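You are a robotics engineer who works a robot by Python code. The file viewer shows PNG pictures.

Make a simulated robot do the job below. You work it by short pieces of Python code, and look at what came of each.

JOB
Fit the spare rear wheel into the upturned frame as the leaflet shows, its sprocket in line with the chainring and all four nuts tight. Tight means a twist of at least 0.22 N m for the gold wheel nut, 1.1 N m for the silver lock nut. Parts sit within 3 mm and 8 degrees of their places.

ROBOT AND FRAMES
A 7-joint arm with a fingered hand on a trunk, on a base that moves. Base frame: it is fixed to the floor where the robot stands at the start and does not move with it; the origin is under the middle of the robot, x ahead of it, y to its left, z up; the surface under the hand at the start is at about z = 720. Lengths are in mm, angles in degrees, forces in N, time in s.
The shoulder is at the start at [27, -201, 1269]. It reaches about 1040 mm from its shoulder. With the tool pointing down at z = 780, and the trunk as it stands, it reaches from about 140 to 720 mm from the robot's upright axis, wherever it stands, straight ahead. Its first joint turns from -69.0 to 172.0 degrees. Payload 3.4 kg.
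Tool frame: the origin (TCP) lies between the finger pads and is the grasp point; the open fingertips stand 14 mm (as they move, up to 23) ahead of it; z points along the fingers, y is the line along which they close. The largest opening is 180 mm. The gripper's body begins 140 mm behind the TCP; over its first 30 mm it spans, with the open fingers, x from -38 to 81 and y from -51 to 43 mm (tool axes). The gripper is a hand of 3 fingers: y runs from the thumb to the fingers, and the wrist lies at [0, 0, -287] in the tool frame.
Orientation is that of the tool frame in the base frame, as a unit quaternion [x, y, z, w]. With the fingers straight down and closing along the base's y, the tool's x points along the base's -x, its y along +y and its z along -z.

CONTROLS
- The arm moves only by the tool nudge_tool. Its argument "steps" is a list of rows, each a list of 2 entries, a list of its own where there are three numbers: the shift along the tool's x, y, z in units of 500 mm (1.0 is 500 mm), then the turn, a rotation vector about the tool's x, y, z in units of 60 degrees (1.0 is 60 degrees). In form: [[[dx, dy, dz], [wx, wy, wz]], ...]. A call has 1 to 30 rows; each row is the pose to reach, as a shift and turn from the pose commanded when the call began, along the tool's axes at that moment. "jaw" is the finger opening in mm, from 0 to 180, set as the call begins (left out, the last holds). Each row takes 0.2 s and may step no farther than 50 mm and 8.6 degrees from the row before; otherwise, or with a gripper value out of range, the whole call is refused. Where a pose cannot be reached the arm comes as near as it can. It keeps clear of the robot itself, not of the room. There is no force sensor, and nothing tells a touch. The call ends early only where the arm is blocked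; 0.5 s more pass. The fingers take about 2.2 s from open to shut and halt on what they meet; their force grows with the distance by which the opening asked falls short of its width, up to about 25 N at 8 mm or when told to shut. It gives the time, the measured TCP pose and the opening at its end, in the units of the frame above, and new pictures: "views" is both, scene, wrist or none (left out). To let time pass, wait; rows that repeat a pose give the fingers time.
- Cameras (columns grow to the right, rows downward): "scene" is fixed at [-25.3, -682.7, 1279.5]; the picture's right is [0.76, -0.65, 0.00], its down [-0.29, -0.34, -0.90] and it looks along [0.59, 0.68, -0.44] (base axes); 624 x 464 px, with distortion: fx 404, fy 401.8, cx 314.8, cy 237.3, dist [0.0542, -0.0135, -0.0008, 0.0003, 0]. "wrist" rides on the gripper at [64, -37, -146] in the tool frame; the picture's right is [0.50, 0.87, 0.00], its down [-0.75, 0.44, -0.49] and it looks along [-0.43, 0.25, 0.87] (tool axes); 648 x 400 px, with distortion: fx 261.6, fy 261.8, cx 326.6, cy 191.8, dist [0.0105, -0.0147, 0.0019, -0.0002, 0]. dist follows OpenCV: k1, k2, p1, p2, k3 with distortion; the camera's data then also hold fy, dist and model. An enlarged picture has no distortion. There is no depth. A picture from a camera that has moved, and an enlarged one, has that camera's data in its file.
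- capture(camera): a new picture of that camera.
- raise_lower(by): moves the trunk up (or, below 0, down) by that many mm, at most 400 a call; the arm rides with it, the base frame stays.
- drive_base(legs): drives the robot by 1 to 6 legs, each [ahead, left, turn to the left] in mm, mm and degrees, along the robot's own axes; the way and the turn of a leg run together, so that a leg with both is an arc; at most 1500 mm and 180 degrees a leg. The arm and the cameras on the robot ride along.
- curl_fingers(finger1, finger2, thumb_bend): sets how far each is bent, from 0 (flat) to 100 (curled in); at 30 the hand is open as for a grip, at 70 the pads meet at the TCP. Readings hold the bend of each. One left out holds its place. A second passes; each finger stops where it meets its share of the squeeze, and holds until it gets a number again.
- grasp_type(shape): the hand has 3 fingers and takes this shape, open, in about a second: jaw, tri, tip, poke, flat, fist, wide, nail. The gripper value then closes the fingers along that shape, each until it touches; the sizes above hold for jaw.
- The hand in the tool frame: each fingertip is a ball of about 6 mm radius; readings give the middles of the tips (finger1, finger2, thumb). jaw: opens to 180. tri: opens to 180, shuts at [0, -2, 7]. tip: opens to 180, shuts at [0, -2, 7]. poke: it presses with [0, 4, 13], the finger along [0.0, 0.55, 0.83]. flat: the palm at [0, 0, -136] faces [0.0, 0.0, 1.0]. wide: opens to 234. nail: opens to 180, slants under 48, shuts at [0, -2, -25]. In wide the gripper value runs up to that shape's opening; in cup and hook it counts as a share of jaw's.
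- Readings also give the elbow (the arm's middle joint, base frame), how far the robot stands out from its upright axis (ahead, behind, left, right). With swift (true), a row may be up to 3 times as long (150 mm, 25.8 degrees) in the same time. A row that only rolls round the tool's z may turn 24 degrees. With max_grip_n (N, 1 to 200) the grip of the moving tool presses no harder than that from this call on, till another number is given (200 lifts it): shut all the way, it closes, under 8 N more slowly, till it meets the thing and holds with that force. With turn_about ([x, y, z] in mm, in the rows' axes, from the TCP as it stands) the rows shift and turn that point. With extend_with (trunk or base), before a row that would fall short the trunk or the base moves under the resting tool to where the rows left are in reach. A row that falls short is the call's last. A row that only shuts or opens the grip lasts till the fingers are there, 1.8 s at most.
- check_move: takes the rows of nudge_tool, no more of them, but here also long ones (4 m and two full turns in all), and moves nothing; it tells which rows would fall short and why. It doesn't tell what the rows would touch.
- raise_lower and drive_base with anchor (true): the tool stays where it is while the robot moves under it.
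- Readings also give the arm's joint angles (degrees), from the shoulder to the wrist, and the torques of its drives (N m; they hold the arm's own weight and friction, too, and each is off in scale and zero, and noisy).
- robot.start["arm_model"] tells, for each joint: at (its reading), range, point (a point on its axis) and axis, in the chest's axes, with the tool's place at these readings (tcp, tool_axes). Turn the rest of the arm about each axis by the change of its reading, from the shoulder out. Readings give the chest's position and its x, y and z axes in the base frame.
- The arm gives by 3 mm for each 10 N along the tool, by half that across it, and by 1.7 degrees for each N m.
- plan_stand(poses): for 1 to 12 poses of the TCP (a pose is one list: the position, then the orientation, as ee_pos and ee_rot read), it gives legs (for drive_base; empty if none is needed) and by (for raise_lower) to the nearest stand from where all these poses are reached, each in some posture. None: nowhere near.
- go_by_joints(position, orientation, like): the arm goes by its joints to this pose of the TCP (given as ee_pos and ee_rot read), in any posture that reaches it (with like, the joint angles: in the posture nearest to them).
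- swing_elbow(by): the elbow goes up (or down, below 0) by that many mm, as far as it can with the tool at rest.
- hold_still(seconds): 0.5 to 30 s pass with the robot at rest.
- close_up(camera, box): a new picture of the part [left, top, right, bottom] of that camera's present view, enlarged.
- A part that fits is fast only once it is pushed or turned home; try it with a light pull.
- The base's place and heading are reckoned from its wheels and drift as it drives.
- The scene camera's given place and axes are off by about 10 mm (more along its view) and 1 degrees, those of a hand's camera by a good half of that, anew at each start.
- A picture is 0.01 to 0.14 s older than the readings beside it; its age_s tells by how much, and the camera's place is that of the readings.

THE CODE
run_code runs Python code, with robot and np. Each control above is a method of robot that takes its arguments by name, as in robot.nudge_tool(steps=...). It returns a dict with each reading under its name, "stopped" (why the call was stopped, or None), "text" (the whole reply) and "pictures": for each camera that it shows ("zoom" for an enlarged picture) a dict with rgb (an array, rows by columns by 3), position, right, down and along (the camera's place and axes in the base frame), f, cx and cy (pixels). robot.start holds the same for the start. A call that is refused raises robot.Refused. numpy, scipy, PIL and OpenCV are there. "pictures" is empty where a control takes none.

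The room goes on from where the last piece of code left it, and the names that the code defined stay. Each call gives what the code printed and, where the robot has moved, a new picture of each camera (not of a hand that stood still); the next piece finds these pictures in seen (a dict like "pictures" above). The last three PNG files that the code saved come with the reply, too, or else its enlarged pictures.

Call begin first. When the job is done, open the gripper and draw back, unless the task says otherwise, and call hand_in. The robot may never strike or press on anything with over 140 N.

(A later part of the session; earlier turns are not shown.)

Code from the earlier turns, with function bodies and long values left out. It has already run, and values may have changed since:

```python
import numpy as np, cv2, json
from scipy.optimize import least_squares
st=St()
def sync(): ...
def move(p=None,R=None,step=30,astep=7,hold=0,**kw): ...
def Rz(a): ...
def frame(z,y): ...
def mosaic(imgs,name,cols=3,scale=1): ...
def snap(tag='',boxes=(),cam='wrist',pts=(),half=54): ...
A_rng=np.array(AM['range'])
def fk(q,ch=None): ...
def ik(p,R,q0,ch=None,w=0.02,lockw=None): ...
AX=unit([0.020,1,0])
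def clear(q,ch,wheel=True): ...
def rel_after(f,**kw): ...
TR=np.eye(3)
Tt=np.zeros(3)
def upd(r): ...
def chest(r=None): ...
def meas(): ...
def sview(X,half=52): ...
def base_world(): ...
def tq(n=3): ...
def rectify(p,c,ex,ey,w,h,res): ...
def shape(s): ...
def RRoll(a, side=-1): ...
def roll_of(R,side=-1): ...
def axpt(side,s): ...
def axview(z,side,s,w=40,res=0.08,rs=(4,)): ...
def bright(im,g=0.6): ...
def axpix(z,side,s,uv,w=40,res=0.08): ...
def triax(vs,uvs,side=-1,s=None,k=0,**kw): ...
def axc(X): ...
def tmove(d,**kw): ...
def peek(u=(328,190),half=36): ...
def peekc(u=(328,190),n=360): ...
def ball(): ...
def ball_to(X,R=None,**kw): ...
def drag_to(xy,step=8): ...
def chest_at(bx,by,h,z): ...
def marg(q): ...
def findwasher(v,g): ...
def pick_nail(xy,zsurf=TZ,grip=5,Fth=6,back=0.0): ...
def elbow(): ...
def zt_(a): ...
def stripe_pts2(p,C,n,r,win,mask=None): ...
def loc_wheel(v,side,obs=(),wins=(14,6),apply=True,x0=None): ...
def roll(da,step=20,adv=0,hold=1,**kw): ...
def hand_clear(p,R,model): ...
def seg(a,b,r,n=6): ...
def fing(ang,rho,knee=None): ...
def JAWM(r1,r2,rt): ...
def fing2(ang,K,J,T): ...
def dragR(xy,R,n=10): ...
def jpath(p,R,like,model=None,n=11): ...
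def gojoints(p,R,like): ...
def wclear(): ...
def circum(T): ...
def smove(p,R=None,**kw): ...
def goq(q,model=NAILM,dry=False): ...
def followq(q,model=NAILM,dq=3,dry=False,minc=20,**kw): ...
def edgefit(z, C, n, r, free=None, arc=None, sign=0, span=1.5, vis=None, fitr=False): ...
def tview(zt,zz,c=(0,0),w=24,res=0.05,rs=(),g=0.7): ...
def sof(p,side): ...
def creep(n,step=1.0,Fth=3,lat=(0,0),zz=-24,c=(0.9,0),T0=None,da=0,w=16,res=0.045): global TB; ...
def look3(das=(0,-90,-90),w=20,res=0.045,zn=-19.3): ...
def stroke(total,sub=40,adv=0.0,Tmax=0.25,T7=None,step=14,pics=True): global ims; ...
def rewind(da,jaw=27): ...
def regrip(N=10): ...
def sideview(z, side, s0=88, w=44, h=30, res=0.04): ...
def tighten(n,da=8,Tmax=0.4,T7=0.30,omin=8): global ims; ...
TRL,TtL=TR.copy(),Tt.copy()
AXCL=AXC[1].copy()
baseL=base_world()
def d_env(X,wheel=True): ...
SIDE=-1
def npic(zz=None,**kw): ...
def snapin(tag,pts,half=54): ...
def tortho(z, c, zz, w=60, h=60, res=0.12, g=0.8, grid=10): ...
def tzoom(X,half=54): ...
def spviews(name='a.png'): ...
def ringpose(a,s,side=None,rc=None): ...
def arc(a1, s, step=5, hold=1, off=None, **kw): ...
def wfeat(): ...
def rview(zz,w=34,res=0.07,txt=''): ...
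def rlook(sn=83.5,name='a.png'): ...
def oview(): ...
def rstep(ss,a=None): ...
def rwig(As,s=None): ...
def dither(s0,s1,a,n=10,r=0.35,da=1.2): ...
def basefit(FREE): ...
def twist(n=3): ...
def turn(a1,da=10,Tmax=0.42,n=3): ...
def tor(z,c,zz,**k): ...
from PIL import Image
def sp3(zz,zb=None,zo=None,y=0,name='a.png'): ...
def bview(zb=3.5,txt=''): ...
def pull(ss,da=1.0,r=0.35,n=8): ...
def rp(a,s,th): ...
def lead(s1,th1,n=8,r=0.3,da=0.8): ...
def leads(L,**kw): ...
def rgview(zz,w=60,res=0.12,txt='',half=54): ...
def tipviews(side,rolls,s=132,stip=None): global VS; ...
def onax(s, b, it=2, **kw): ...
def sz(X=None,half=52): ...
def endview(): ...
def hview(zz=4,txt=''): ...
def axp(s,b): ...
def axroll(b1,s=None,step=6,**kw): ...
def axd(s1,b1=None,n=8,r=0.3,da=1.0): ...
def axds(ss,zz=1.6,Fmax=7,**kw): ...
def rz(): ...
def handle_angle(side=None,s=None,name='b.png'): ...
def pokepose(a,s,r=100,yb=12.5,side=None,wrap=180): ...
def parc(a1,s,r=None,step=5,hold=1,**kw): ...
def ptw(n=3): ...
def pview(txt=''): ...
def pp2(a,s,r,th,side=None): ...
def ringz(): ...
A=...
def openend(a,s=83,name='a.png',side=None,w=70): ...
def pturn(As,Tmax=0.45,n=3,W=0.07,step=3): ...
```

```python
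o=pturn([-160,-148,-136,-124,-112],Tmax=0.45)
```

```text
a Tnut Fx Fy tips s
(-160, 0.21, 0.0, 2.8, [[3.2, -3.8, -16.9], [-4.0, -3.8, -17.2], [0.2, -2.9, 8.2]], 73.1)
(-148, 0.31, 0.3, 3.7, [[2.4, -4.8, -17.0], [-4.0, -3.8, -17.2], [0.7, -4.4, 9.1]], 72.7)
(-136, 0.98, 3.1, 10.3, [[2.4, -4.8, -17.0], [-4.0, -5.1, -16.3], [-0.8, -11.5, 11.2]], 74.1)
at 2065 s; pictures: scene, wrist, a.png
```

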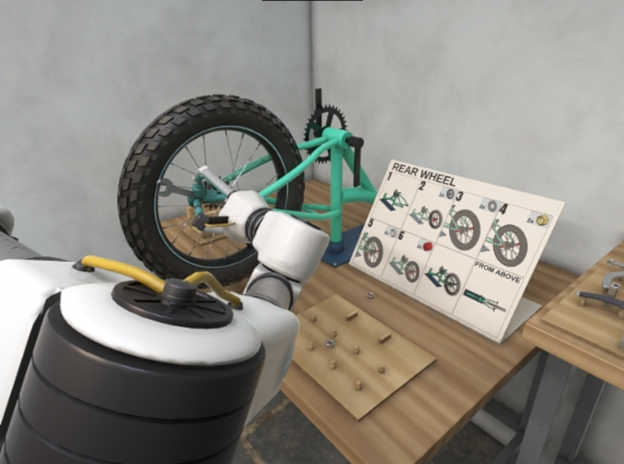

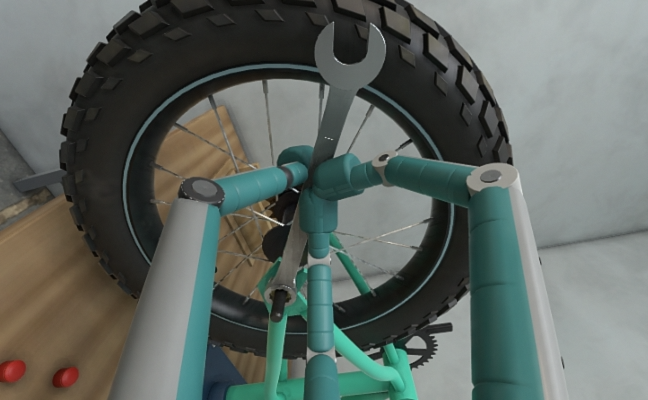

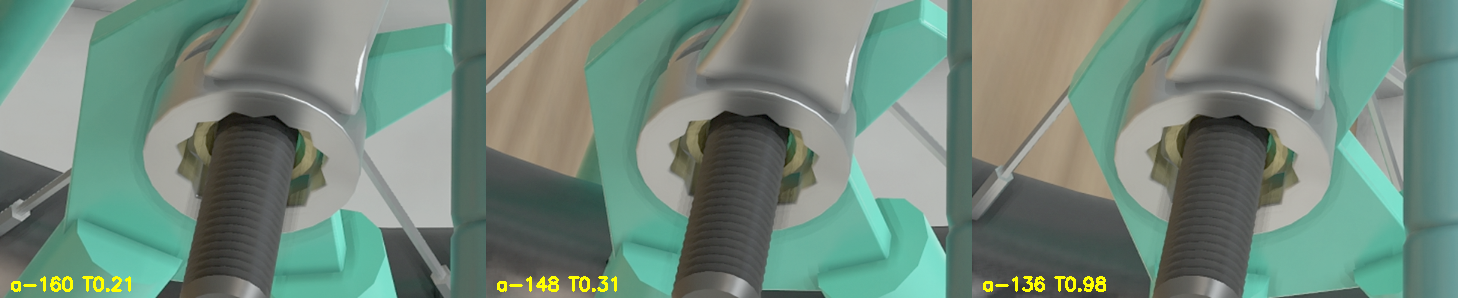

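```python
o=pturn([-143,-149,-153],Tmax=2)
shape('poke'); upd(robot.hold_still(seconds=1)); print(st.r['fingertips'])
parc(-166,st.s,step=3); a=ringz(); parc(-166,125); print(st.fail)
mosaic([a,ringz()],'a.png',2,1); handle_angle()
```

```text
a Tnut Fx Fy tips s
(-143, 0.08, 1.2, 1.4, [[2.4, -4.8, -17.0], [-4.0, -5.0, -16.7], [0.0, -4.7, 8.8]], 72.9)
(-149, -0.07, 0.1, -0.1, [[2.4, -4.8, -17.0], [-4.0, -5.0, -16.7], [-0.8, -4.3, 8.8]], 72.6)
(-153, -0.11, 0.8, -0.4, [[2.4, -4.8, -17.0], [-4.0, -5.0, -16.7], [-0.8, -4.3, 8.8]], 72.8)
[[13.6, 7.8, -45.6], [-14.1, 7.9, -46.3], [-0.3, 0.2, 6.6]]
False
at 2076 s; pictures: scene, wrist, a.png, b.png
```

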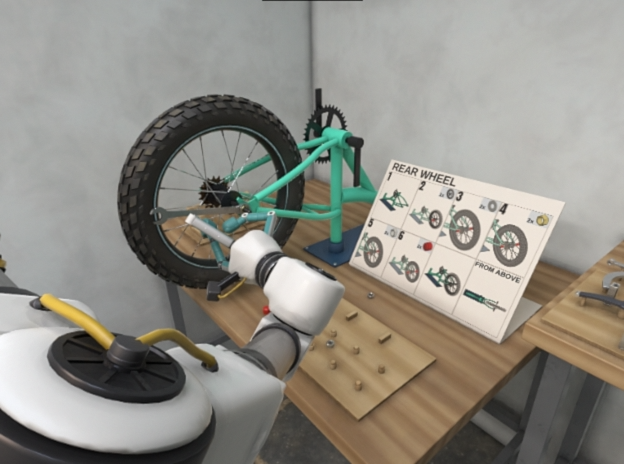

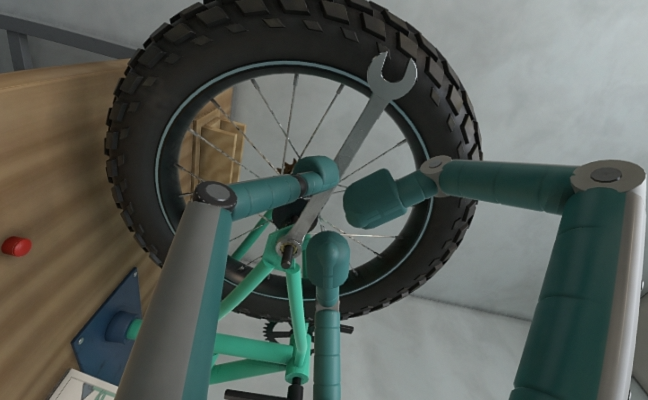

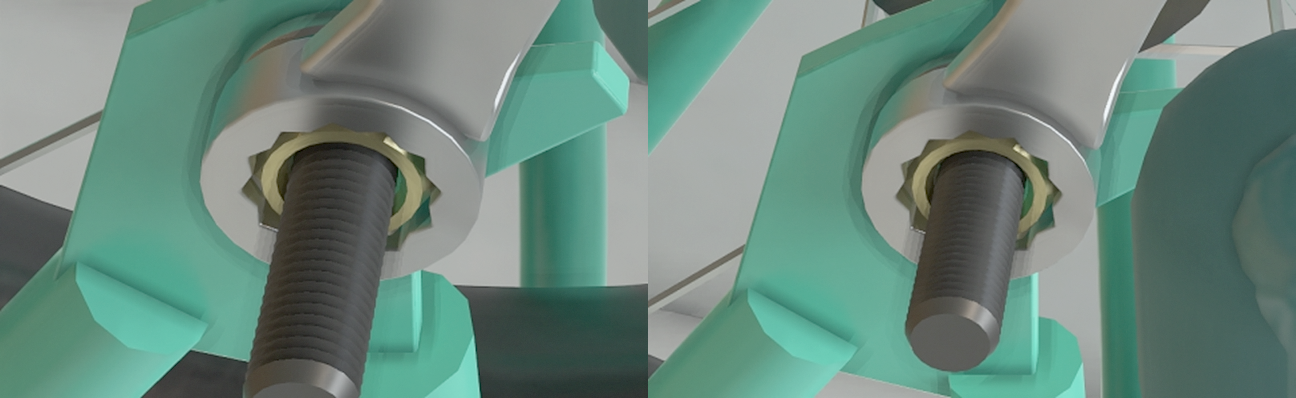

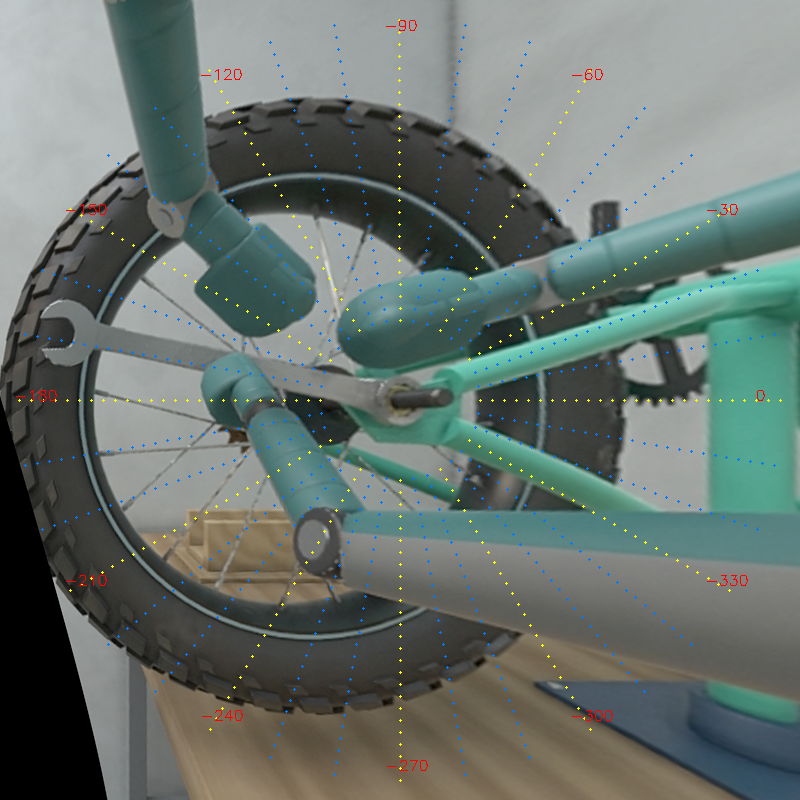

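```python
smove(st.cp+SIDE*AX*15,hold=0,verbose=False)
shape('jaw'); move(jaw=50,hold=3,verbose=False)
st.off=np.array([-0.3,0.7,0.9]); RC=np.zeros(3)
p,R=axp(135,-79); smove(p,R,hold=1,verbose=False); st.s,st.b=135,-79; print(st.q.round(0))
onax(100,-79,step=8); s=sof(meas()[0],SIDE); a=rgview(s-86,40,0.08,'s100',40)
onax(88,-79,it=1,step=4); s=sof(meas()[0],SIDE); print(s); mosaic([a,rgview(s-86,40,0.08,'s88',40)],'a.png',2,1); print(st.r['fingertips'])
```

```text
clear 37 (2, 'scam') elbow [ -48. -517. 1124.]
  clear 58 (2, 'scam') elbow [  38. -495. 1101.]
[  82.   73. -108.  104.    6.   60.  -24.]
s 101.6 err [-0.4 -1.6 -0.6] off [-0.9  0.8  0.3] q7 -25
s 89.0 err [-2.1 -0.9 -0. ] off [-0.2  0.5  0.3] q7 -25
87.44457677239048
[[26.5, 16.3, 6.5], [-28.0, 15.9, 6.4], [0.6, -30.1, 6.9]]
at 2090 s; pictures: scene, wrist, a.png
```

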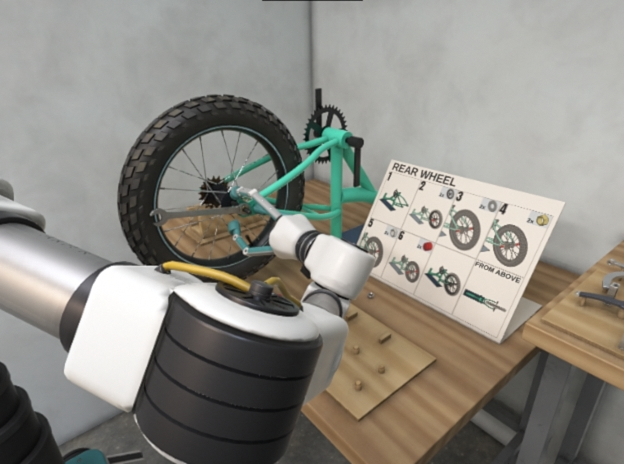

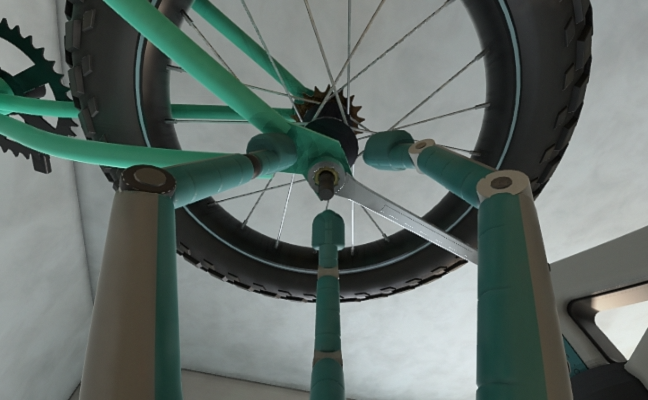

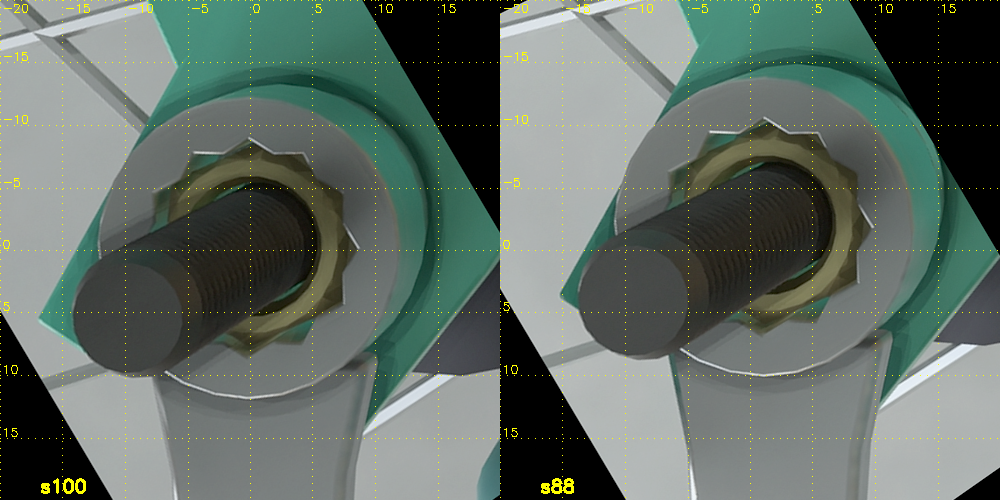

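```python
st.off=st.off+st.cR@np.array([0,-1.3,0]); axroll(-79,88); s=sof(meas()[0],SIDE); a=rgview(s-86,40,0.08,'s%.1f'%s,40)
move(jaw=0,max_grip_n=10,hold=6,verbose=False); print(st.r['fingertips'],st.r['opening']); TB=tq(2)
s=sof(meas()[0],SIDE); mosaic([a,rgview(s-86,40,0.08,'shut %.1f'%s,40)],'b.png',2,1)
axds([91,94,98,101],n=6)
```

```text
[[13.4, 6.5, 7.7], [-15.2, 9.0, 6.3], [0.1, -13.7, 7.7]] 20.5
89.5 F -3.2 [0.6 0.6 0. ] [[13.5, 8.0, 7.6], [-16.1, 9.0, 7.3], [0.1, -13.7, 7.7]] 19.7 [ 1.4  1.1 -1.5]
89.5 F -5.6 [0.3 0.6 0. ] [[13.5, 8.0, 7.6], [-15.3, 10.5, 7.3], [0.1, -13.7, 7.7]] 19.1 [ 0.3  4.1 -2.3]
97.0 F 0.4 [ 0.4 -0.1  0.1] [[13.9, 7.0, 7.1], [-14.1, 11.1, 7.7], [-0.5, -12.4, 6.0]] 19.6 [ 0.   0.5 -0.4]
100.5 F 0.4 [ 0.4 -0.3  0.1] [[11.7, 8.8, 7.7], [-16.8, 9.9, 6.9], [-0.5, -12.4, 6.0]] 19.5 [-0.4  0.  -1.4]
at 2102 s; pictures: scene, wrist, b.png, a.png
```

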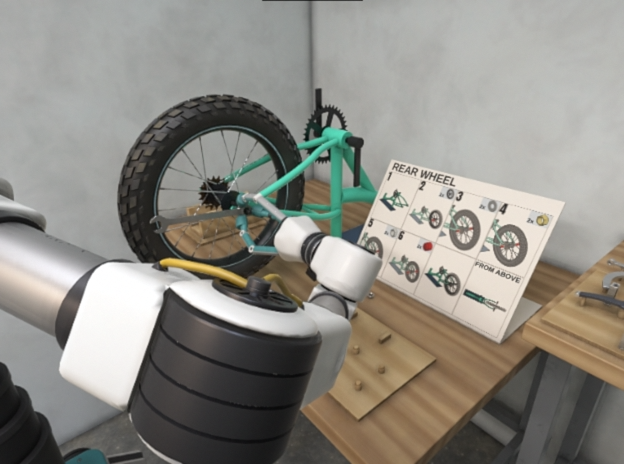

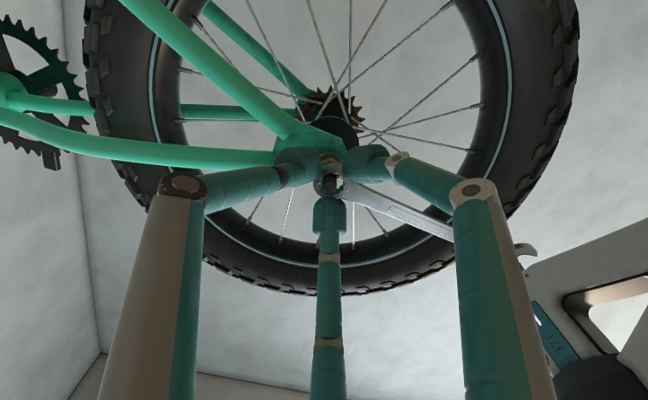

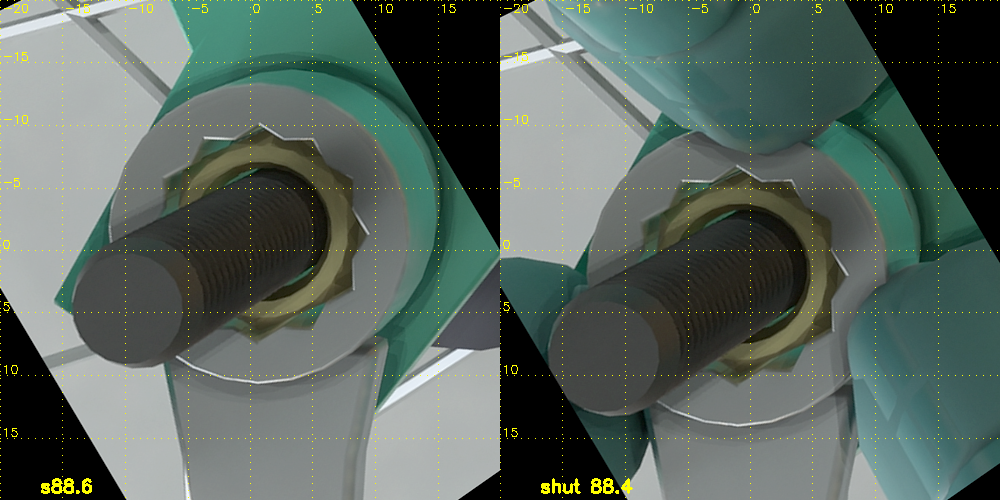

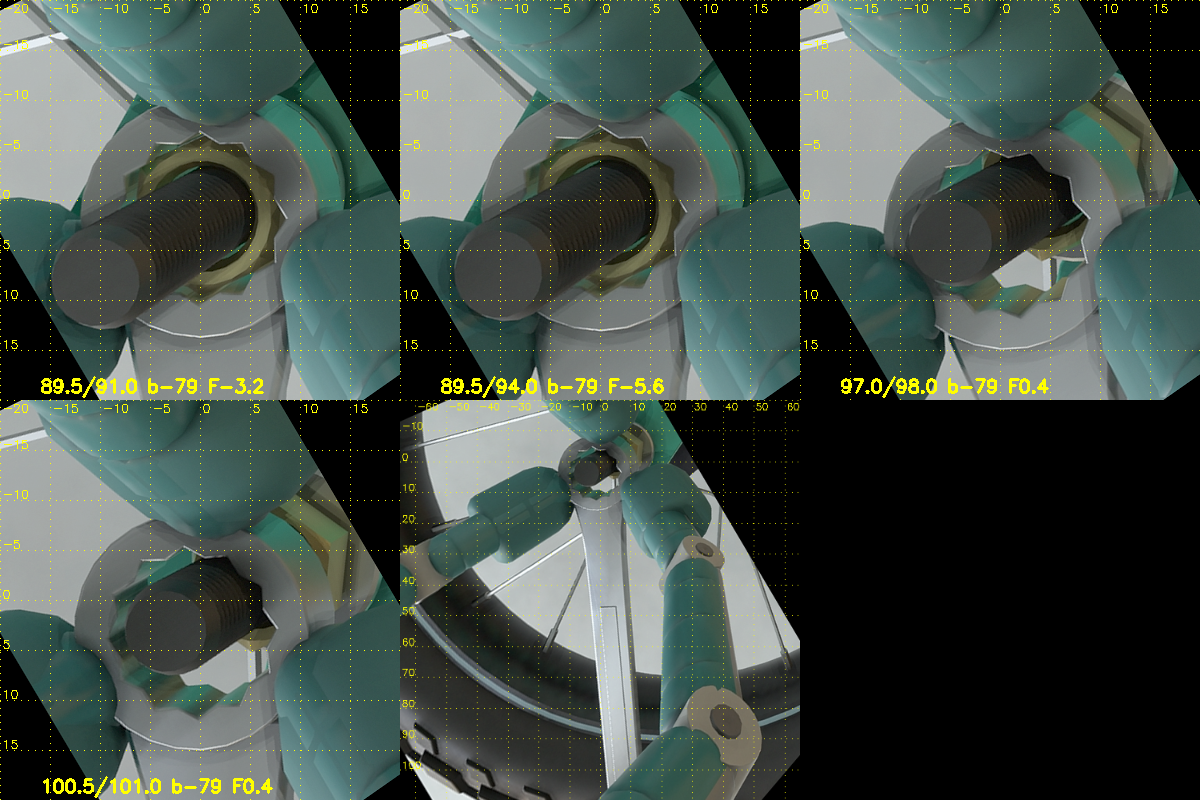

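```python
RC=np.array([-0.9,2.0,0]); axroll(-79,100.5); axroll(-178); print(st.r['fingertips'],st.r['opening'],st.q.round(0))
mosaic([rgview(1.6,40,0.08,'down',40),hview()],'a.png',2,1)
Image.fromarray(sz(half=70)).save('b.png')
```

```text
[[13.3, 10.2, 7.8], [-15.8, 11.0, 6.5], [-0.4, -12.7, 7.2]] 18.8 [  68.   70.  -90.  106.   -0.   54. -117.]
at 2106 s; pictures: scene, wrist, a.png, b.png
```

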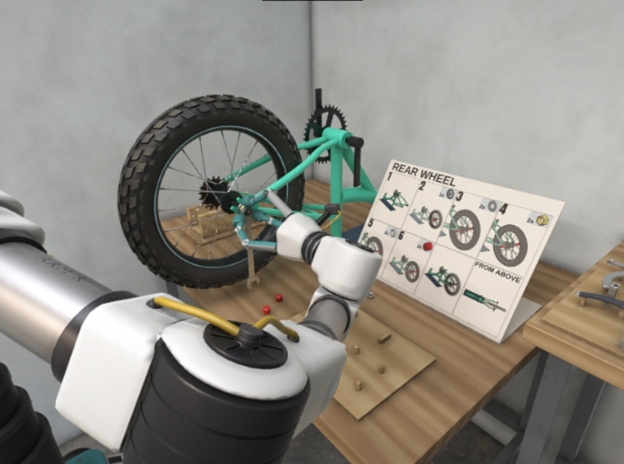

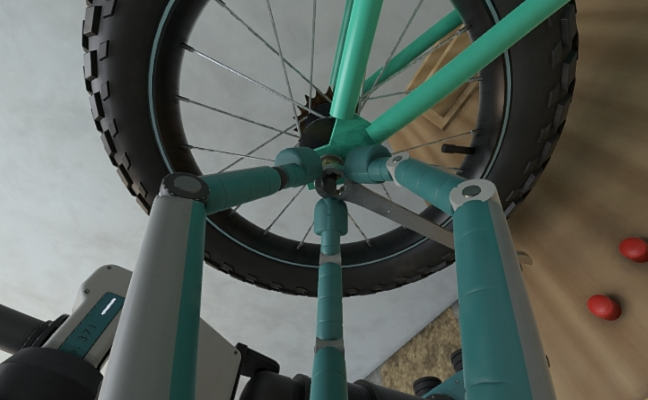

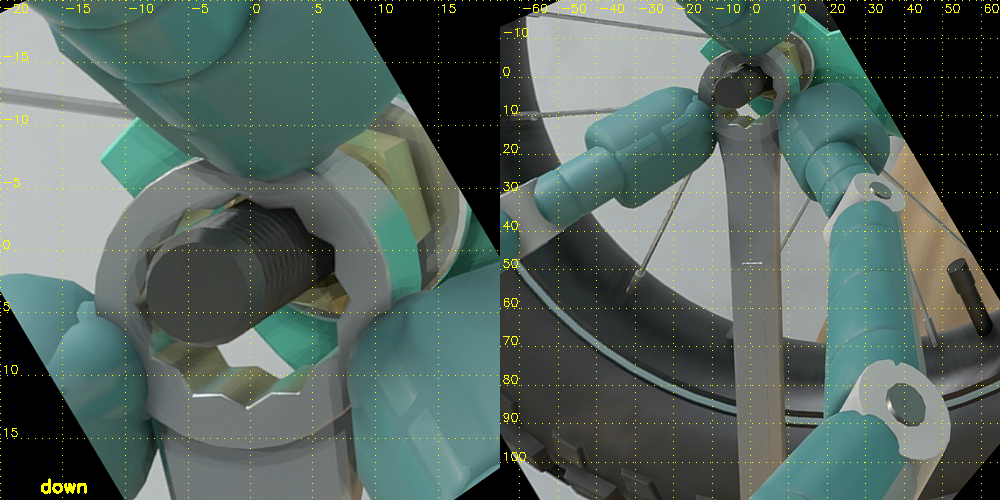

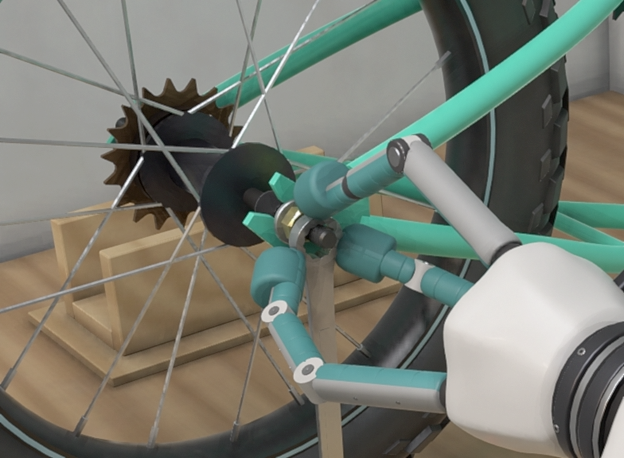

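```python
a=rgview(1.6,40,0.08,'t0',40); upd(robot.hold_still(seconds=15)); print(st.r['fingertips'],st.r['opening'])
mosaic([a,rgview(1.6,40,0.08,'t15',40)],'a.png',2,1)
print(A_rng.T); print(baseL,TRL,TtL,AXCL,TR,Tt)
print(robot.start['chest position'],robot.start['chest axes'],robot.start['robot x, y, heading'])
```

```text
[[13.0, 8.9, 7.4], [-15.8, 11.0, 6.5], [-0.7, -12.8, 6.9]] 19.3
[[ -66.  -23. -147.    2. -164. -115. -172.]
 [ 170.  147.  147.  144.  164.  115.  172.]]
(np.float64(-137.66457763878458), np.float64(228.53003514797243), np.float64(98.3874392734942)) [[ 1. -0.  0.]
 [ 0.  1.  0.]
 [ 0.  0.  1.]] [ 7.7  5.8 -0. ] [356.6  77.2 969.5] [[ 1. -0.  0.]
 [ 0.  1.  0.]
 [ 0.  0.  1.]] [ 5.6 -1.8  0. ]
[11.5, -3.3, 1268.7] [[0.9996, 0.0001, -0.0271], [0.0, 1.0, 0.0032], [0.0271, -0.0032, 0.9996]] [-1.0, -3.0, -0.2]
at 2121 s; pictures: scene, wrist, a.png
```

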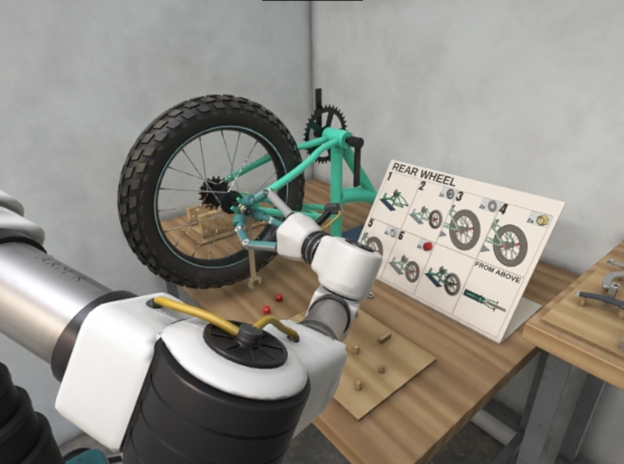

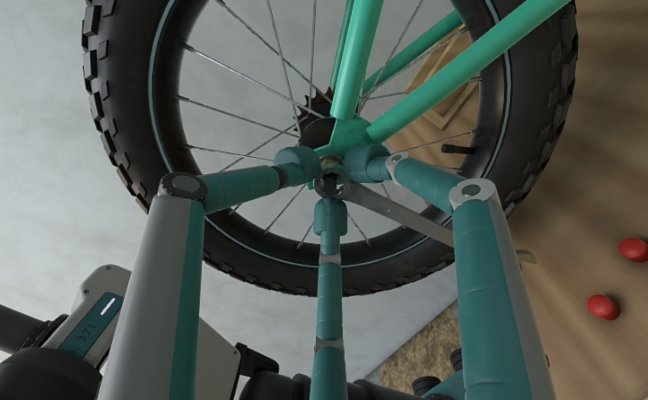

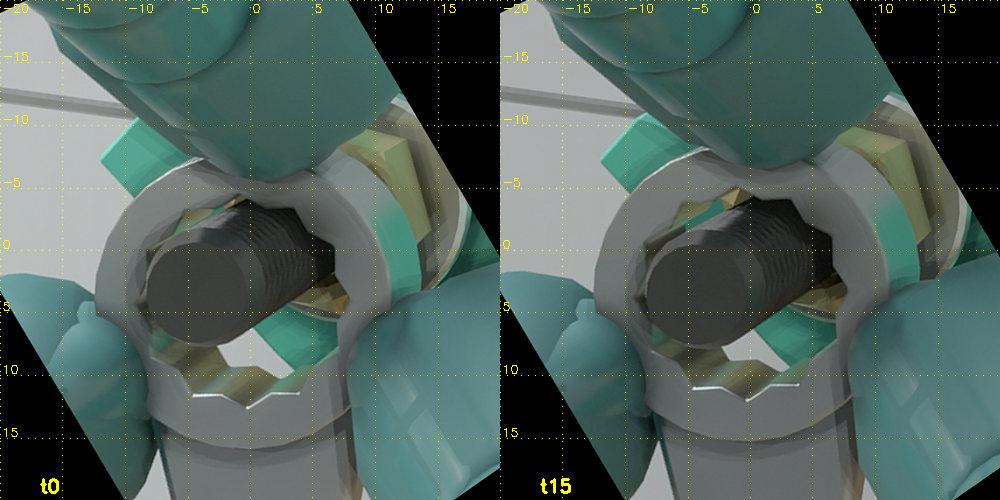

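```python
RC=np.array([-0.8,2.4,0]); axroll(-178,120); axroll(-180,145); print(st.r['fingertips'],st.r['opening'],clear(st.q,chest()))
rel_after(robot.raise_lower,by=290); print(st.r['fingertips'],st.r['opening'],clear(st.q,chest()),st.r['chest axes'],st.r['trunk travel left (down, up)'],base_world(),chest()[0])
Image.fromarray(rgview(1.6,40,0.08,'up',40)).save('a.png')
```

```text
[[13.0, 9.7, 6.3], [-15.2, 11.8, 6.9], [-0.5, -11.8, 5.8]] 18.8 (np.float64(59.01429557809513), (2, 'scam'))
None [-149.5, 72.0, -0.9] [-149.2, 62.4, 1437.1] [587.0, 290.0, 264.0, 609.0]
t=2128 p [ 353.7  -74.  1257.6] err [0. 0. 0.] werr [0.0, 0.0, 0.0] open 18.8 q [  32.    59.7  -46.3   90.2  -22.5   67.6 -100. ]
[[13.0, 9.7, 6.3], [-15.6, 10.6, 7.1], [0.5, -11.7, 7.1]] 18.8 (np.float64(81.76429006592869), (2, 'scam')) [[0.9999, -0.0146, -0.0014], [0.0146, 0.9999, 0.0055], [0.0014, -0.0055, 1.0]] [-542.0, 0.0] (np.float64(-144.1185294952545), np.float64(69.78470365055274), np.float64(-0.72771729758641)) [-143.8   60.2 1437.1]
at 2128 s; pictures: scene, wrist, a.png
```

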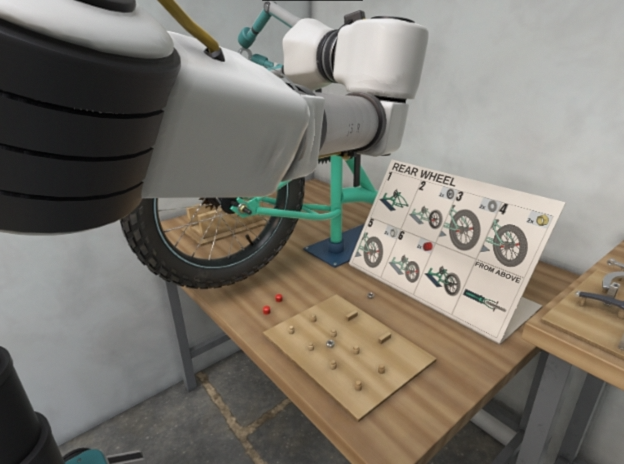

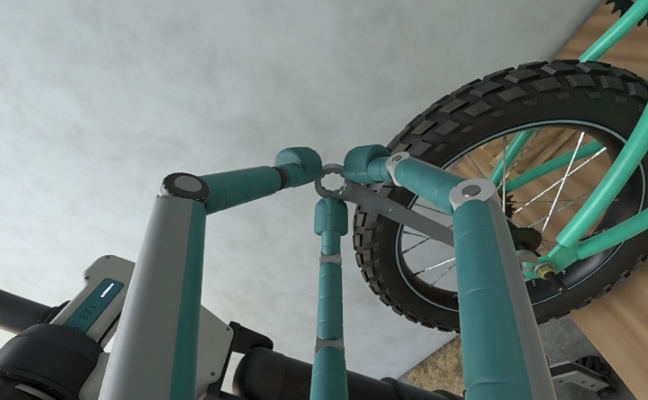

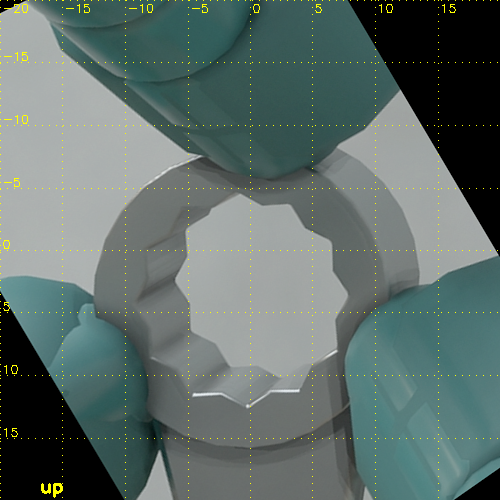

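```python
def chs(x,y,h,z=1437): return np.array([x,y,0.])+Rz(h)@np.array([0,-9.5,z]),Rz(h)
def RH(psi,b=-180,pitch=0):
    d=np.array([np.cos(np.radians(psi))*np.cos(np.radians(pitch)),np.sin(np.radians(psi))*np.cos(np.radians(pitch)),-np.sin(np.radians(pitch))])
    return frame(d,[0,0,1])@Rz(b)
print(np.abs(RH(90)-RRoll(-180,-1)).max(),np.abs(RH(-90,20)-RRoll(20,1)).max())
def plan(W,q0=None,n=6,L=185):
    q=st.q.copy() if q0 is None else np.array(q0,float); W=np.array(W,float)
    for i in range(1,len(W)):
        worst=(1e9,None); emax=0; hc=1e9; qs=[]
        for t in np.linspace(0,1,n+1)[1:]:
            w=W[i-1]+(W[i]-W[i-1])*t; ch=chs(*w[:3]); R=RH(w[6],w[7]); q,e=ik(w[3:6],R,q,ch); emax=max(emax,e); c=clear(q,ch); qs.append(q)
            if c[0]<worst[0]: worst=c
            X=w[3:6]+np.linspace(0,L,6)[:,None]*R[:,1]; hc=min(hc,min(d.min() for d in d_env(X).values()))
        pts=fk(q,ch)[2]; print(W[i].astype(int),q.round(0),'e',round(emax,1),'clr',round(worst[0]),worst[1],'sp',round(hc),'elb',pts[3].round(0))
W=[(-144,70,-1, 354,-74,1258, 90,-180),(-144,70,-1, 400,-74,1420, 90,-180),(-144,70,-1, 560,0,1420, 45,-180),(-175,170,0, 640,80,1430, 0,-170),(-175,170,45, 640,160,1430, -10,-160),
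(-175,170,70, 560,230,1430, -45,-150),(-140,220,98, 420,240,1420, -80,-150),(-140,220,98, 380,240,1200, -90,-150),(-140,220,98, 356,220,970, -90,-150)]
plan(W)
```

```text
0.01999600119960008 0.0199960011996002
[-144   70   -1  400  -74 1420   90 -180] [ 53.  56. -48.  84. -23.  72. -82.] e 0.0 clr 89 (2, 'scam') sp 75 elb [  65. -445. 1316.]
[-144   70   -1  560    0 1420   45 -180] [ 68.  55. -71. 100. -44.   4. -58.] e 0.0 clr 109 (2, 'scam') sp 72 elb [  94. -439. 1356.]
[-175  170    0  640   80 1430    0 -170] [  89.   35. -100.  100.   -7.  -65.  -69.] e 0.0 clr 170 (2, 'scam') sp 66 elb [ 173. -234. 1429.]
[-175  170   45  640  160 1430  -10 -160] [ 85.  78. -97. 122.  -5. -99. -60.] e 0.0 clr 186 (3, 'wheel') sp 74 elb [ 321. -151. 1427.]
[-175  170   70  560  230 1430  -45 -150] [  26.   38.    3.  104.  -69. -115. -103.] e 0.0 clr -66 (2, 'wheel') sp 114 elb [ 304.  183. 1181.]
[-140  220   98  420  240 1420  -80 -150] [   6.   31.   56.  114. -107. -115. -121.] e 0.0 clr 13 (2, 'wheel') sp 149 elb [ 274.  345. 1126.]
[-140  220   98  380  240 1200  -90 -150] [  13.    2.   69.  100. -110. -115.  -78.] e 0.0 clr 48 (3, 'wall') sp 85 elb [  90.  367. 1067.]
[-140  220   98  356  220  970  -90 -150] [  13.   -5.   78.   71.  -95. -114.  -37.] e 0.0 clr 51 (3, 'wall') sp 65 elb [  45.  359. 1064.]
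at 2128 s; pictures: none, as the robot has not moved
```

```python
import time
from scipy.sparse import lil_matrix
HM=np.array([[0,0,0],[0,-45,-60],[42,25,-60],[-42,25,-60],[0,0,-170],[66,-38,-160],[0,0,-230]],float); HMr=np.array([25,15,15,15,45,30,45.])
def pen_step(x,Ls=185,free=0):
    q=x[:7]; ch=chs(*x[7:]); pp,RR,pts,axs=fk(q,ch)
    seg=[(pts[0],pts[1],75),(pts[1],pts[3],70),(pts[3]-axs[3]*45,pts[3]+axs[3]*45,80),(pts[3],pts[5],60),(pts[5],pp-RR[:,2]*160,60)]
    X=[a+np.linspace(0,1,4)[:,None]*(b-a) for a,b,r in seg[1:]]; r=np.repeat([s[2] for s in seg[1:]],4)
    X=np.vstack(X+[pp+HM@RR.T,pp+np.linspace(30,Ls,5)[:,None]*RR[:,1]]); r=np.r_[r,HMr,np.full(5,15.)]
    d=np.min([v for v in d_env(X).values()],0)-r
    tr=np.hypot(X[:,0]-x[7],X[:,1]-x[8])-r-200
    pitch=np.degrees(np.arcsin(RR[2,2])); hd=np.degrees(np.arccos(np.clip(-RR[2,1],-1,1)))
    lo=np.array([-45,5,-135,25,-145,25,-155]); hi=np.array([150,125,135,125,145,103,155])
    return np.r_[np.maximum(65-d,0)/8,np.maximum(20-tr[8:],0)/10,pitch/2,max(hd-35,0)/3,hd/60,np.maximum(lo-q,0)/2,np.maximum(q-hi,0)/2,max(x[7]+150,0)/10,max(x[8]-228,0)/5,max(-330-x[7],0)/10],(pp,RR,pts,d.min(),pitch,hd)
pL,RL=np.array([356,77+175,1000.]),RH(-90,-150)
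qL,e=ik(pL,RL,np.array([30,76,-108,78,-77,102,-146.]),chs(-140,222,98)); print(qL.round(0),e)
def optpath(x0,x1,N=16,init=None,nfev=60):
    sc=np.r_[np.full(7,10.),35,35,12]
    Xi=np.linspace(x0,x1,N+2)[1:-1] if init is None else init
    m=len(pen_step(x0)[0])
    def f(v):
        X=np.vstack([x0,v.reshape(N,10),x1]); return np.r_[np.concatenate([pen_step(x)[0] for x in X[1:-1]]),(np.diff(X,axis=0)/sc).ravel()]
    S=lil_matrix((N*m+(N+1)*10,N*10),dtype=int)
    for i in range(N):
        S[i*m:(i+1)*m,i*10:(i+1)*10]=1
        for j in range(10): S[N*m+i*10+j,i*10+j]=1; S[N*m+(i+1)*10+j,i*10+j]=1
    s=least_squares(f,Xi.ravel(),jac_sparsity=S,x_scale=np.tile(sc,N),max_nfev=nfev); print('cost',round(s.cost,1))
    return np.vstack([x0,s.x.reshape(N,10),x1])
def showpath(X):
    for x in X:
        pp,RR,pts,d,pi,hd=pen_step(x)[1]; print(x[:7].round(0).astype(int),x[7:].round(0).astype(int),pp.round(0).astype(int),'yaw',round(np.degrees(np.arctan2(RR[1,2],RR[0,2]))),'pit',round(pi),'hd',round(hd),'clr',round(d),'elb',pts[3].round(0).astype(int))
t=time.time(); x0=np.r_[st.q,base_world()]; x1=np.r_[qL,-140,222,98]
XP=optpath(x0,x1); print(time.time()-t); showpath(XP)
```

```text
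[  37.   73. -105.   73.  -77.  113. -147.] 0.0014040590972297954
cost 10.1
12.978881359100342
[  32   60  -46   90  -22   68 -100] [-144   70   -1] [ 352  -73 1261] yaw 89 pit -1 hd 1 clr 53 elb [  -2 -460 1270]
[  32   63  -50   95  -21   75 -101] [-151   73    1] [ 276  -46 1263] yaw 102 pit 0 hd 1 clr 65 elb [   0 -461 1283]
[  32   67  -54   99  -21   81 -102] [-157   78    4] [ 211  -34 1265] yaw 114 pit 0 hd 3 clr 65 elb [   7 -462 1301]
[  33   70  -57  104  -21   87 -103] [-163   85    9] [ 153  -15 1271] yaw 128 pit 0 hd 3 clr 65 elb [  38 -450 1318]
[  35   72  -60  108  -22   92 -105] [-167   94   16] [ 116   14 1283] yaw 142 pit 0 hd 1 clr 65 elb [  95 -418 1331]
[  38   73  -62  111  -22   95 -108] [-169  106   24] [  98   49 1296] yaw 157 pit 0 hd 2 clr 65 elb [ 166 -365 1339]
[  40   74  -64  112  -22   97 -111] [-166  119   33] [ 104   91 1304] yaw 168 pit 0 hd 5 clr 65 elb [ 241 -295 1347]
[  41   75  -67  111  -23   99 -114] [-163  132   44] [ 107  139 1293] yaw -180 pit 0 hd 6 clr 65 elb [ 310 -205 1350]
[  42   76  -70  110  -25  101 -118] [-160  144   53] [ 108  178 1274] yaw -169 pit 0 hd 6 clr 65 elb [ 360 -118 1353]
[  40   76  -75  108  -29  102 -122] [-158  154   59] [ 107  196 1231] yaw -162 pit 0 hd 3 clr 65 elb [ 386  -53 1352]
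[  39   77  -80  105  -33  103 -126] [-155  164   66] [ 108  206 1191] yaw -154 pit 0 hd 0 clr 65 elb [ 407   14 1352]
[  37   78  -85  103  -38  103 -130] [-153  173   72] [ 114  206 1150] yaw -146 pit 0 hd 4 clr 65 elb [ 421   75 1351]
[  36   77  -90  100  -43  103 -133] [-151  183   78] [ 120  209 1111] yaw -137 pit 0 hd 7 clr 65 elb [ 428  149 1343]
[  35   74  -94   96  -48  103 -137] [-151  192   83] [ 129  204 1072] yaw -128 pit 0 hd 8 clr 74 elb [ 425  210 1328]
[  34   72  -98   92  -54  103 -140] [-151  200   87] [ 149  198 1036] yaw -118 pit 0 hd 10 clr 66 elb [ 417  269 1314]
[  33   70 -102   88  -60  103 -143] [-150  209   92] [ 182  197 1004] yaw -108 pit 0 hd 13 clr 65 elb [ 405  326 1303]
[  33   69 -105   83  -67  104 -146] [-150  217   96] [232 207 979] yaw -98 pit 0 hd 17 clr 65 elb [ 392  376 1296]
[  37   73 -105   73  -77  113 -147] [-140  222   98] [ 356  252 1000] yaw -90 pit 0 hd 30 clr 36 elb [ 408  395 1322]
at 2128 s; pictures: none, as the robot has not moved
```

```python
TRK=300
def pen_step(x,Ls=185):
    q=x[:7]; ch=chs(*x[7:]); pp,RR,pts,axs=fk(q,ch)
    seg=[(pts[0],pts[1],75),(pts[1],pts[3],70),(pts[3]-axs[3]*45,pts[3]+axs[3]*45,80),(pts[3],pts[5],60),(pts[5],pp-RR[:,2]*160,60)]
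    X=[a+np.linspace(0,1,4)[:,None]*(b-a) for a,b,r in seg[1:]]; r=np.repeat([s[2] for s in seg[1:]],4)
    X=np.vstack(X+[pp+HM@RR.T,pp+np.linspace(30,Ls,5)[:,None]*RR[:,1]]); r=np.r_[r,HMr,np.full(5,15.)]
    d=np.min([v for v in d_env(X).values()],0)-r
    tr=np.hypot(X[:,0]-x[7],X[:,1]-x[8])-r-TRK
    pitch=np.degrees(np.arcsin(RR[2,2])); hd=np.degrees(np.arccos(np.clip(-RR[2,1],-1,1)))
    lo=np.array([-45,5,-135,25,-145,25,-155]); hi=np.array([150,125,135,125,145,101,155])
    return np.r_[np.maximum(65-d,0)/8,np.maximum(20-tr[8:],0)/10,pitch/2,max(hd-35,0)/3,hd/60,np.maximum(lo-q,0)/2,np.maximum(q-hi,0)/2,max(x[7]+150,0)/10,max(x[8]-228,0)/5,max(-300-x[7],0)/10],(pp,RR,pts,d.min(),pitch,hd)
pL,RL=np.array([356,77+160,1000.]),RH(-90,-155)
for q2 in (70,76,82,88):
    for q1 in (15,30):
        qq,e=ik(pL,RL,np.array([q1,q2,-108,78,-77,95,-146.]),chs(-140,222,98),w=0.02); print(qq.round(0),round(e,1),clear(qq,chs(-140,222,98)),fk(qq,chs(-140,222,98))[2][3].round(0))
```

```text
[  32.   74.  -99.   75.  -79.  112. -151.] 0.0 (np.float64(50.77417658886122), (3, 'wall')) [ 412.  383. 1323.]
[  37.   74. -106.   75.  -77.  111. -152.] 0.0 (np.float64(50.773693895168094), (3, 'wall')) [ 411.  390. 1326.]
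[  32.   74.  -99.   75.  -79.  112. -151.] 0.0 (np.float64(50.77432992366835), (3, 'wall')) [ 412.  382. 1323.]
[  37.   74. -106.   75.  -77.  111. -152.] 0.0 (np.float64(50.77384709510602), (3, 'wall')) [ 411.  390. 1326.]
[  32.   74.  -99.   75.  -79.  112. -151.] 0.0 (np.float64(50.77448325872558), (3, 'wall')) [ 412.  382. 1323.]
[  37.   74. -106.   75.  -77.  111. -152.] 0.0 (np.float64(50.77400025691827), (3, 'wall')) [ 411.  390. 1326.]
[  32.   74.  -99.   75.  -79.  113. -151.] 0.0 (np.float64(50.774636586797214), (3, 'wall')) [ 412.  382. 1323.]
[  36.   74. -106.   75.  -77.  111. -152.] 0.0 (np.float64(50.77415337539833), (3, 'wall')) [ 411.  389. 1326.]
at 2128 s; pictures: none, as the robot has not moved
```

```python
pL,RL=np.array([345,77+140,985.]),RH(-92,-160)
qL,e=ik(pL,RL,np.array([35,74,-104,76,-77,105,-150.]),chs(-142,222,98)); print(qL.round(0),e)
x1=np.r_[qL,-142,222,98]; init=XP[1:-1].copy()
XP=optpath(x0,x1,init=init,nfev=80); showpath(XP)
```

```text
[  33.   73. -105.   74.  -75.  108. -156.] 0.0010867980950434288
cost 11.3
[  32   60  -46   90  -22   68 -100] [-144   70   -1] [ 352  -73 1261] yaw 89 pit -1 hd 1 clr 53 elb [  -2 -460 1270]
[  32   63  -50   93  -20   75 -101] [-157   75    2] [ 283  -55 1260] yaw 100 pit 0 hd 2 clr 65 elb [  -6 -461 1285]
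[  32   67  -53   96  -19   81 -103] [-167   82    6] [ 234  -36 1263] yaw 111 pit 0 hd 3 clr 65 elb [  11 -455 1304]
[  33   72  -56   98  -18   87 -105] [-178   89   10] [ 189  -29 1267] yaw 121 pit 0 hd 4 clr 65 elb [  27 -448 1326]
[  34   75  -59  101  -18   92 -106] [-188   98   15] [ 155  -12 1275] yaw 132 pit 0 hd 4 clr 65 elb [  60 -428 1346]
[  36   79  -62  103  -18   97 -109] [-197  108   22] [ 133    8 1285] yaw 144 pit 0 hd 4 clr 64 elb [ 101 -396 1365]
[  40   77  -62  103  -17   96 -114] [-197  128   38] [ 148  138 1308] yaw 160 pit 0 hd 7 clr 64 elb [ 235 -264 1359]
[  40   78  -65  101  -18   98 -119] [-191  140   47] [ 156  196 1285] yaw 169 pit 0 hd 7 clr 65 elb [ 297 -181 1363]
[  40   79  -69   98  -19   99 -123] [-186  152   56] [ 159  246 1258] yaw 177 pit 0 hd 6 clr 65 elb [ 344  -96 1366]
[  37   80  -75   95  -21  100 -128] [-181  162   62] [ 157  268 1208] yaw -177 pit 0 hd 2 clr 65 elb [ 371  -33 1365]
[  35   80  -80   92  -23  100 -133] [-177  171   68] [ 157  274 1160] yaw -171 pit 0 hd 2 clr 65 elb [ 390   25 1365]
[  32   81  -86   89  -25  101 -138] [-173  180   74] [ 160  270 1117] yaw -166 pit 0 hd 7 clr 76 elb [ 405   83 1365]
[  30   82  -92   86  -28  101 -142] [-168  190   80] [ 169  253 1079] yaw -158 pit 0 hd 12 clr 88 elb [ 416  141 1366]
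[  28   82  -97   84  -36  101 -146] [-164  199   86] [ 179  226 1047] yaw -146 pit 0 hd 16 clr 65 elb [ 421  208 1360]
[  28   78 -100   83  -44  101 -150] [-160  207   90] [ 185  215 1023] yaw -131 pit 0 hd 14 clr 65 elb [ 418  271 1341]
[  29   75 -102   82  -53  101 -153] [-155  213   94] [ 203  204 1000] yaw -118 pit 0 hd 13 clr 65 elb [ 410  321 1323]
[  30   72 -104   81  -62  101 -155] [-151  218   97] [239 198 981] yaw -104 pit 0 hd 12 clr 65 elb [ 400  365 1309]
[  33   73 -105   74  -75  108 -156] [-142  222   98] [345 217 985] yaw -92 pit 0 hd 20 clr 37 elb [ 407  385 1318]
at 2128 s; pictures: none, as the robot has not moved
```

```python
WRL=[(-144,70,-1, 300,-60,1340, 100,-180),(-170,85,10, 230,-30,1365, 116,-180),(-190,105,24, 185,20,1370, 137,-180),(-195,128,40, 180,140,1355, 158,-178),
(-186,152,56, 172,250,1285, 174,-175),(-177,171,68, 165,278,1175, 187,-172),(-168,190,80, 178,262,1090, 202,-168),(-160,207,90, 205,240,1035, 228,-164),(-150,220,98, 255,220,995, 253,-160),(-142,222,98, 345,220,985, 267,-156)]
def expand(W,start):
    out=[start]
    for w in W:
        out.append(tuple(w[:3])+tuple(out[-1][3:])); out.append(tuple(w))
    return out
plan(expand(WRL,(-144,70,-1, 354,-74,1258, 89,-180)))
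```

```text
[-144   70   -1  354  -74 1258   89 -180] [  33.   58.  -47.   89.  -22.   69. -100.] e 0.0 clr 85 (2, 'scam') sp 65 elb [   1. -455. 1265.]
[-144   70   -1  300  -60 1340  100 -180] [ 40.  61. -47.  95. -22.  75. -91.] e 0.0 clr 79 (2, 'scam') sp 67 elb [  13. -464. 1292.]
[-170   85   10  300  -60 1340  100 -180] [  25.   78.  -40.   98.  -10.   74. -103.] e 0.0 clr 81 (2, 'scam') sp 102 elb [  11. -470. 1357.]
[-170   85   10  230  -30 1365  116 -180] [ 32.  72. -42. 101. -15.  83. -95.] e 0.0 clr 90 (2, 'scam') sp 89 elb [  36. -455. 1337.]
[-190  105   24  230  -30 1365  116 -180] [  22.  104.  -56.  108.    7.   86. -125.] e 0.0 clr 106 (2, 'scam') sp 89 elb [  54. -427. 1511.]
[-190  105   24  185   20 1370  137 -180] [  29.   83.  -45.  104.  -10.   93. -103.] e 0.0 clr 183 (2, 'scam') sp 75 elb [ 113. -401. 1389.]
[-195  128   40  185   20 1370  137 -180] [  28.  116.  -72.  112.    3.   98. -136.] e 0.0 clr 184 (4, 'wheel') sp 75 elb [ 135. -332. 1570.]
[-195  128   40  180  140 1355  158 -178] [  35.   81.  -52.  103.  -13.   98. -102.] e 0.0 clr 112 (4, 'wheel') sp 58 elb [ 243. -265. 1380.]
[-186  152   56  180  140 1355  158 -178] [  31.  115.  -75.  114.   -2.   99. -134.] e 0.0 clr 112 (4, 'wheel') sp 73 elb [ 260. -204. 1557.]
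[-186  152   56  172  250 1285  174 -175] [  36.   81.  -63.  100.  -16.   98. -110.] e 0.0 clr 83 (3, 'wheel') sp 78 elb [ 341. -109. 1378.]
[-177  171   68  172  250 1285  174 -175] [  29.  104.  -75.  110.   -8.   95. -132.] e 0.0 clr 90 (3, 'wheel') sp 135 elb [ 364.  -56. 1500.]
[-177  171   68  165  278 1175  187 -172] [  30.   82.  -73.   92.  -22.  101. -125.] e 0.0 clr 65 (3, 'wheel') sp 135 elb [ 389.   15. 1369.]
[-168  190   80  165  278 1175  187 -172] [  21.   98.  -84.  102.  -14.   95. -145.] e 0.0 clr 75 (3, 'wheel') sp 147 elb [ 417.   98. 1463.]
[-168  190   80  178  262 1090  202 -168] [  23.   82.  -82.   85.  -29.  104. -140.] e 0.0 clr 86 (2, 'wheel') sp 121 elb [ 416.  140. 1366.]
[-160  207   90  178  262 1090  202 -168] [  14.   92.  -90.   91.  -21.   96. -156.] e 0.0 clr 100 (2, 'wheel') sp 121 elb [ 432.  227. 1421.]
[-160  207   90  205  240 1035  228 -164] [  21.   78.  -87.   79.  -46.  107. -147.] e 0.0 clr 116 (4, 'frame') sp 101 elb [ 417.  264. 1339.]
[-150  220   98  205  240 1035  228 -164] [  13.   84.  -92.   85.  -39.   97. -155.] e 0.0 clr 122 (3, 'wall') sp 101 elb [ 426.  333. 1372.]
[-150  220   98  255  220  995  253 -160] [  20.   75.  -92.   79.  -62.  106. -148.] e 0.0 clr 80 (3, 'wall') sp 56 elb [ 407.  359. 1319.]
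[-142  222   98  255  220  995  253 -160] [  20.   75.  -92.   80.  -62.  105. -147.] e 0.0 clr 80 (3, 'wall') sp 56 elb [ 415.  361. 1318.]
[-142  222   98  345  220  985  267 -156] [  24.   74.  -93.   73.  -77.  111. -152.] e 0.0 clr 68 (3, 'wall') sp 53 elb [ 410.  372. 1312.]
at 2128 s; pictures: none, as the robot has not moved
```

```python
def trip(W,omin=None,arm_first=False,step=22,astep=4,Rf=None):
    Rf=(lambda w:RH(w[6],w[7])) if Rf is None else Rf
    def dobase(w):
        b=np.array(base_world())
        if np.abs(b-np.array(w[:3])).max()>4:
            cp,cR=st.cp.copy(),st.cR.copy()
            bx,by,h0=b; dh=(w[2]-h0+180)%360-180; e=Rz(-w[2])@np.array([w[0]-bx,w[1]-by,0])
            legs=[[float(round(a,1)) for a in l] for l in [[0,0,dh],[e[0],e[1],0]] if np.abs(l).max()>0.5]
            r=upd(robot.drive_base(legs=legs,anchor=True)); sync()
            if r['stopped'] or np.linalg.norm(st.p-cp)>15: raise RuntimeError('base: %s %s'%(r['stopped'],(st.p-cp).round(0)))
    def doarm(w):
        move(w[3:6],Rf(w),step=step,astep=astep,hold=1,verbose=False)
        if st.fail: raise RuntimeError('fell short')
    for w in W:
        for f in ((doarm,dobase) if arm_first else (dobase,doarm)):
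            f(w); c=clear(st.q,chest())
            print(f.__name__[2:],np.round(base_world()).astype(int),st.p.round(0).astype(int),st.q.round(0).astype(int),'clr',round(c[0]),c[1],'open',st.r['opening'],'ch',round(chest()[0][2]))
            if omin and st.r['opening']<omin: raise RuntimeError('grip lost?')
            if c[0]<25: raise RuntimeError('too near')
trip(WRL[:4],omin=15)
Image.fromarray(rgview(1.6,40,0.08,'trip',40)).save('a.png')
```

```text
base [-144   70   -1] [ 354  -74 1258] [  32   60  -46   90  -22   68 -100] clr 82 (2, 'scam') open 18.8 ch 1437
arm [-144   70   -1] [ 301  -61 1342] [ 39  61 -45  96 -22  75 -90] clr 78 (2, 'scam') open 18.8 ch 1437
base [-176   79   10] [ 299  -62 1342] [  24   78  -38   99  -10   74 -102] clr 89 (2, 'scam') open 18.8 ch 1435
arm [-176   79   10] [ 230  -29 1365] [ 32  72 -39 102 -16  83 -93] clr 108 (2, 'scam') open 18.8 ch 1435
base [-189  111   24] [ 230  -29 1365] [  17  108  -54  109   10   88 -129] clr 239 (4, 'wheel') open 18.8 ch 1436
arm [-189  111   24] [ 186   23 1371] [  19   84  -34  106  -10   93 -103] clr 184 (2, 'scam') open 18.8 ch 1436
base [-191  126   40] [ 181   25 1372] [  18  120  -68  114    6   99 -141] clr 186 (4, 'wheel') open 18.8 ch 1436
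arm [-191  126   40] [ 185  136 1355] [ 18  77 -30 102 -16  99 -96] clr 114 (4, 'wheel') open 19.2 ch 1438
at 2149 s; pictures: scene, wrist, a.png
```

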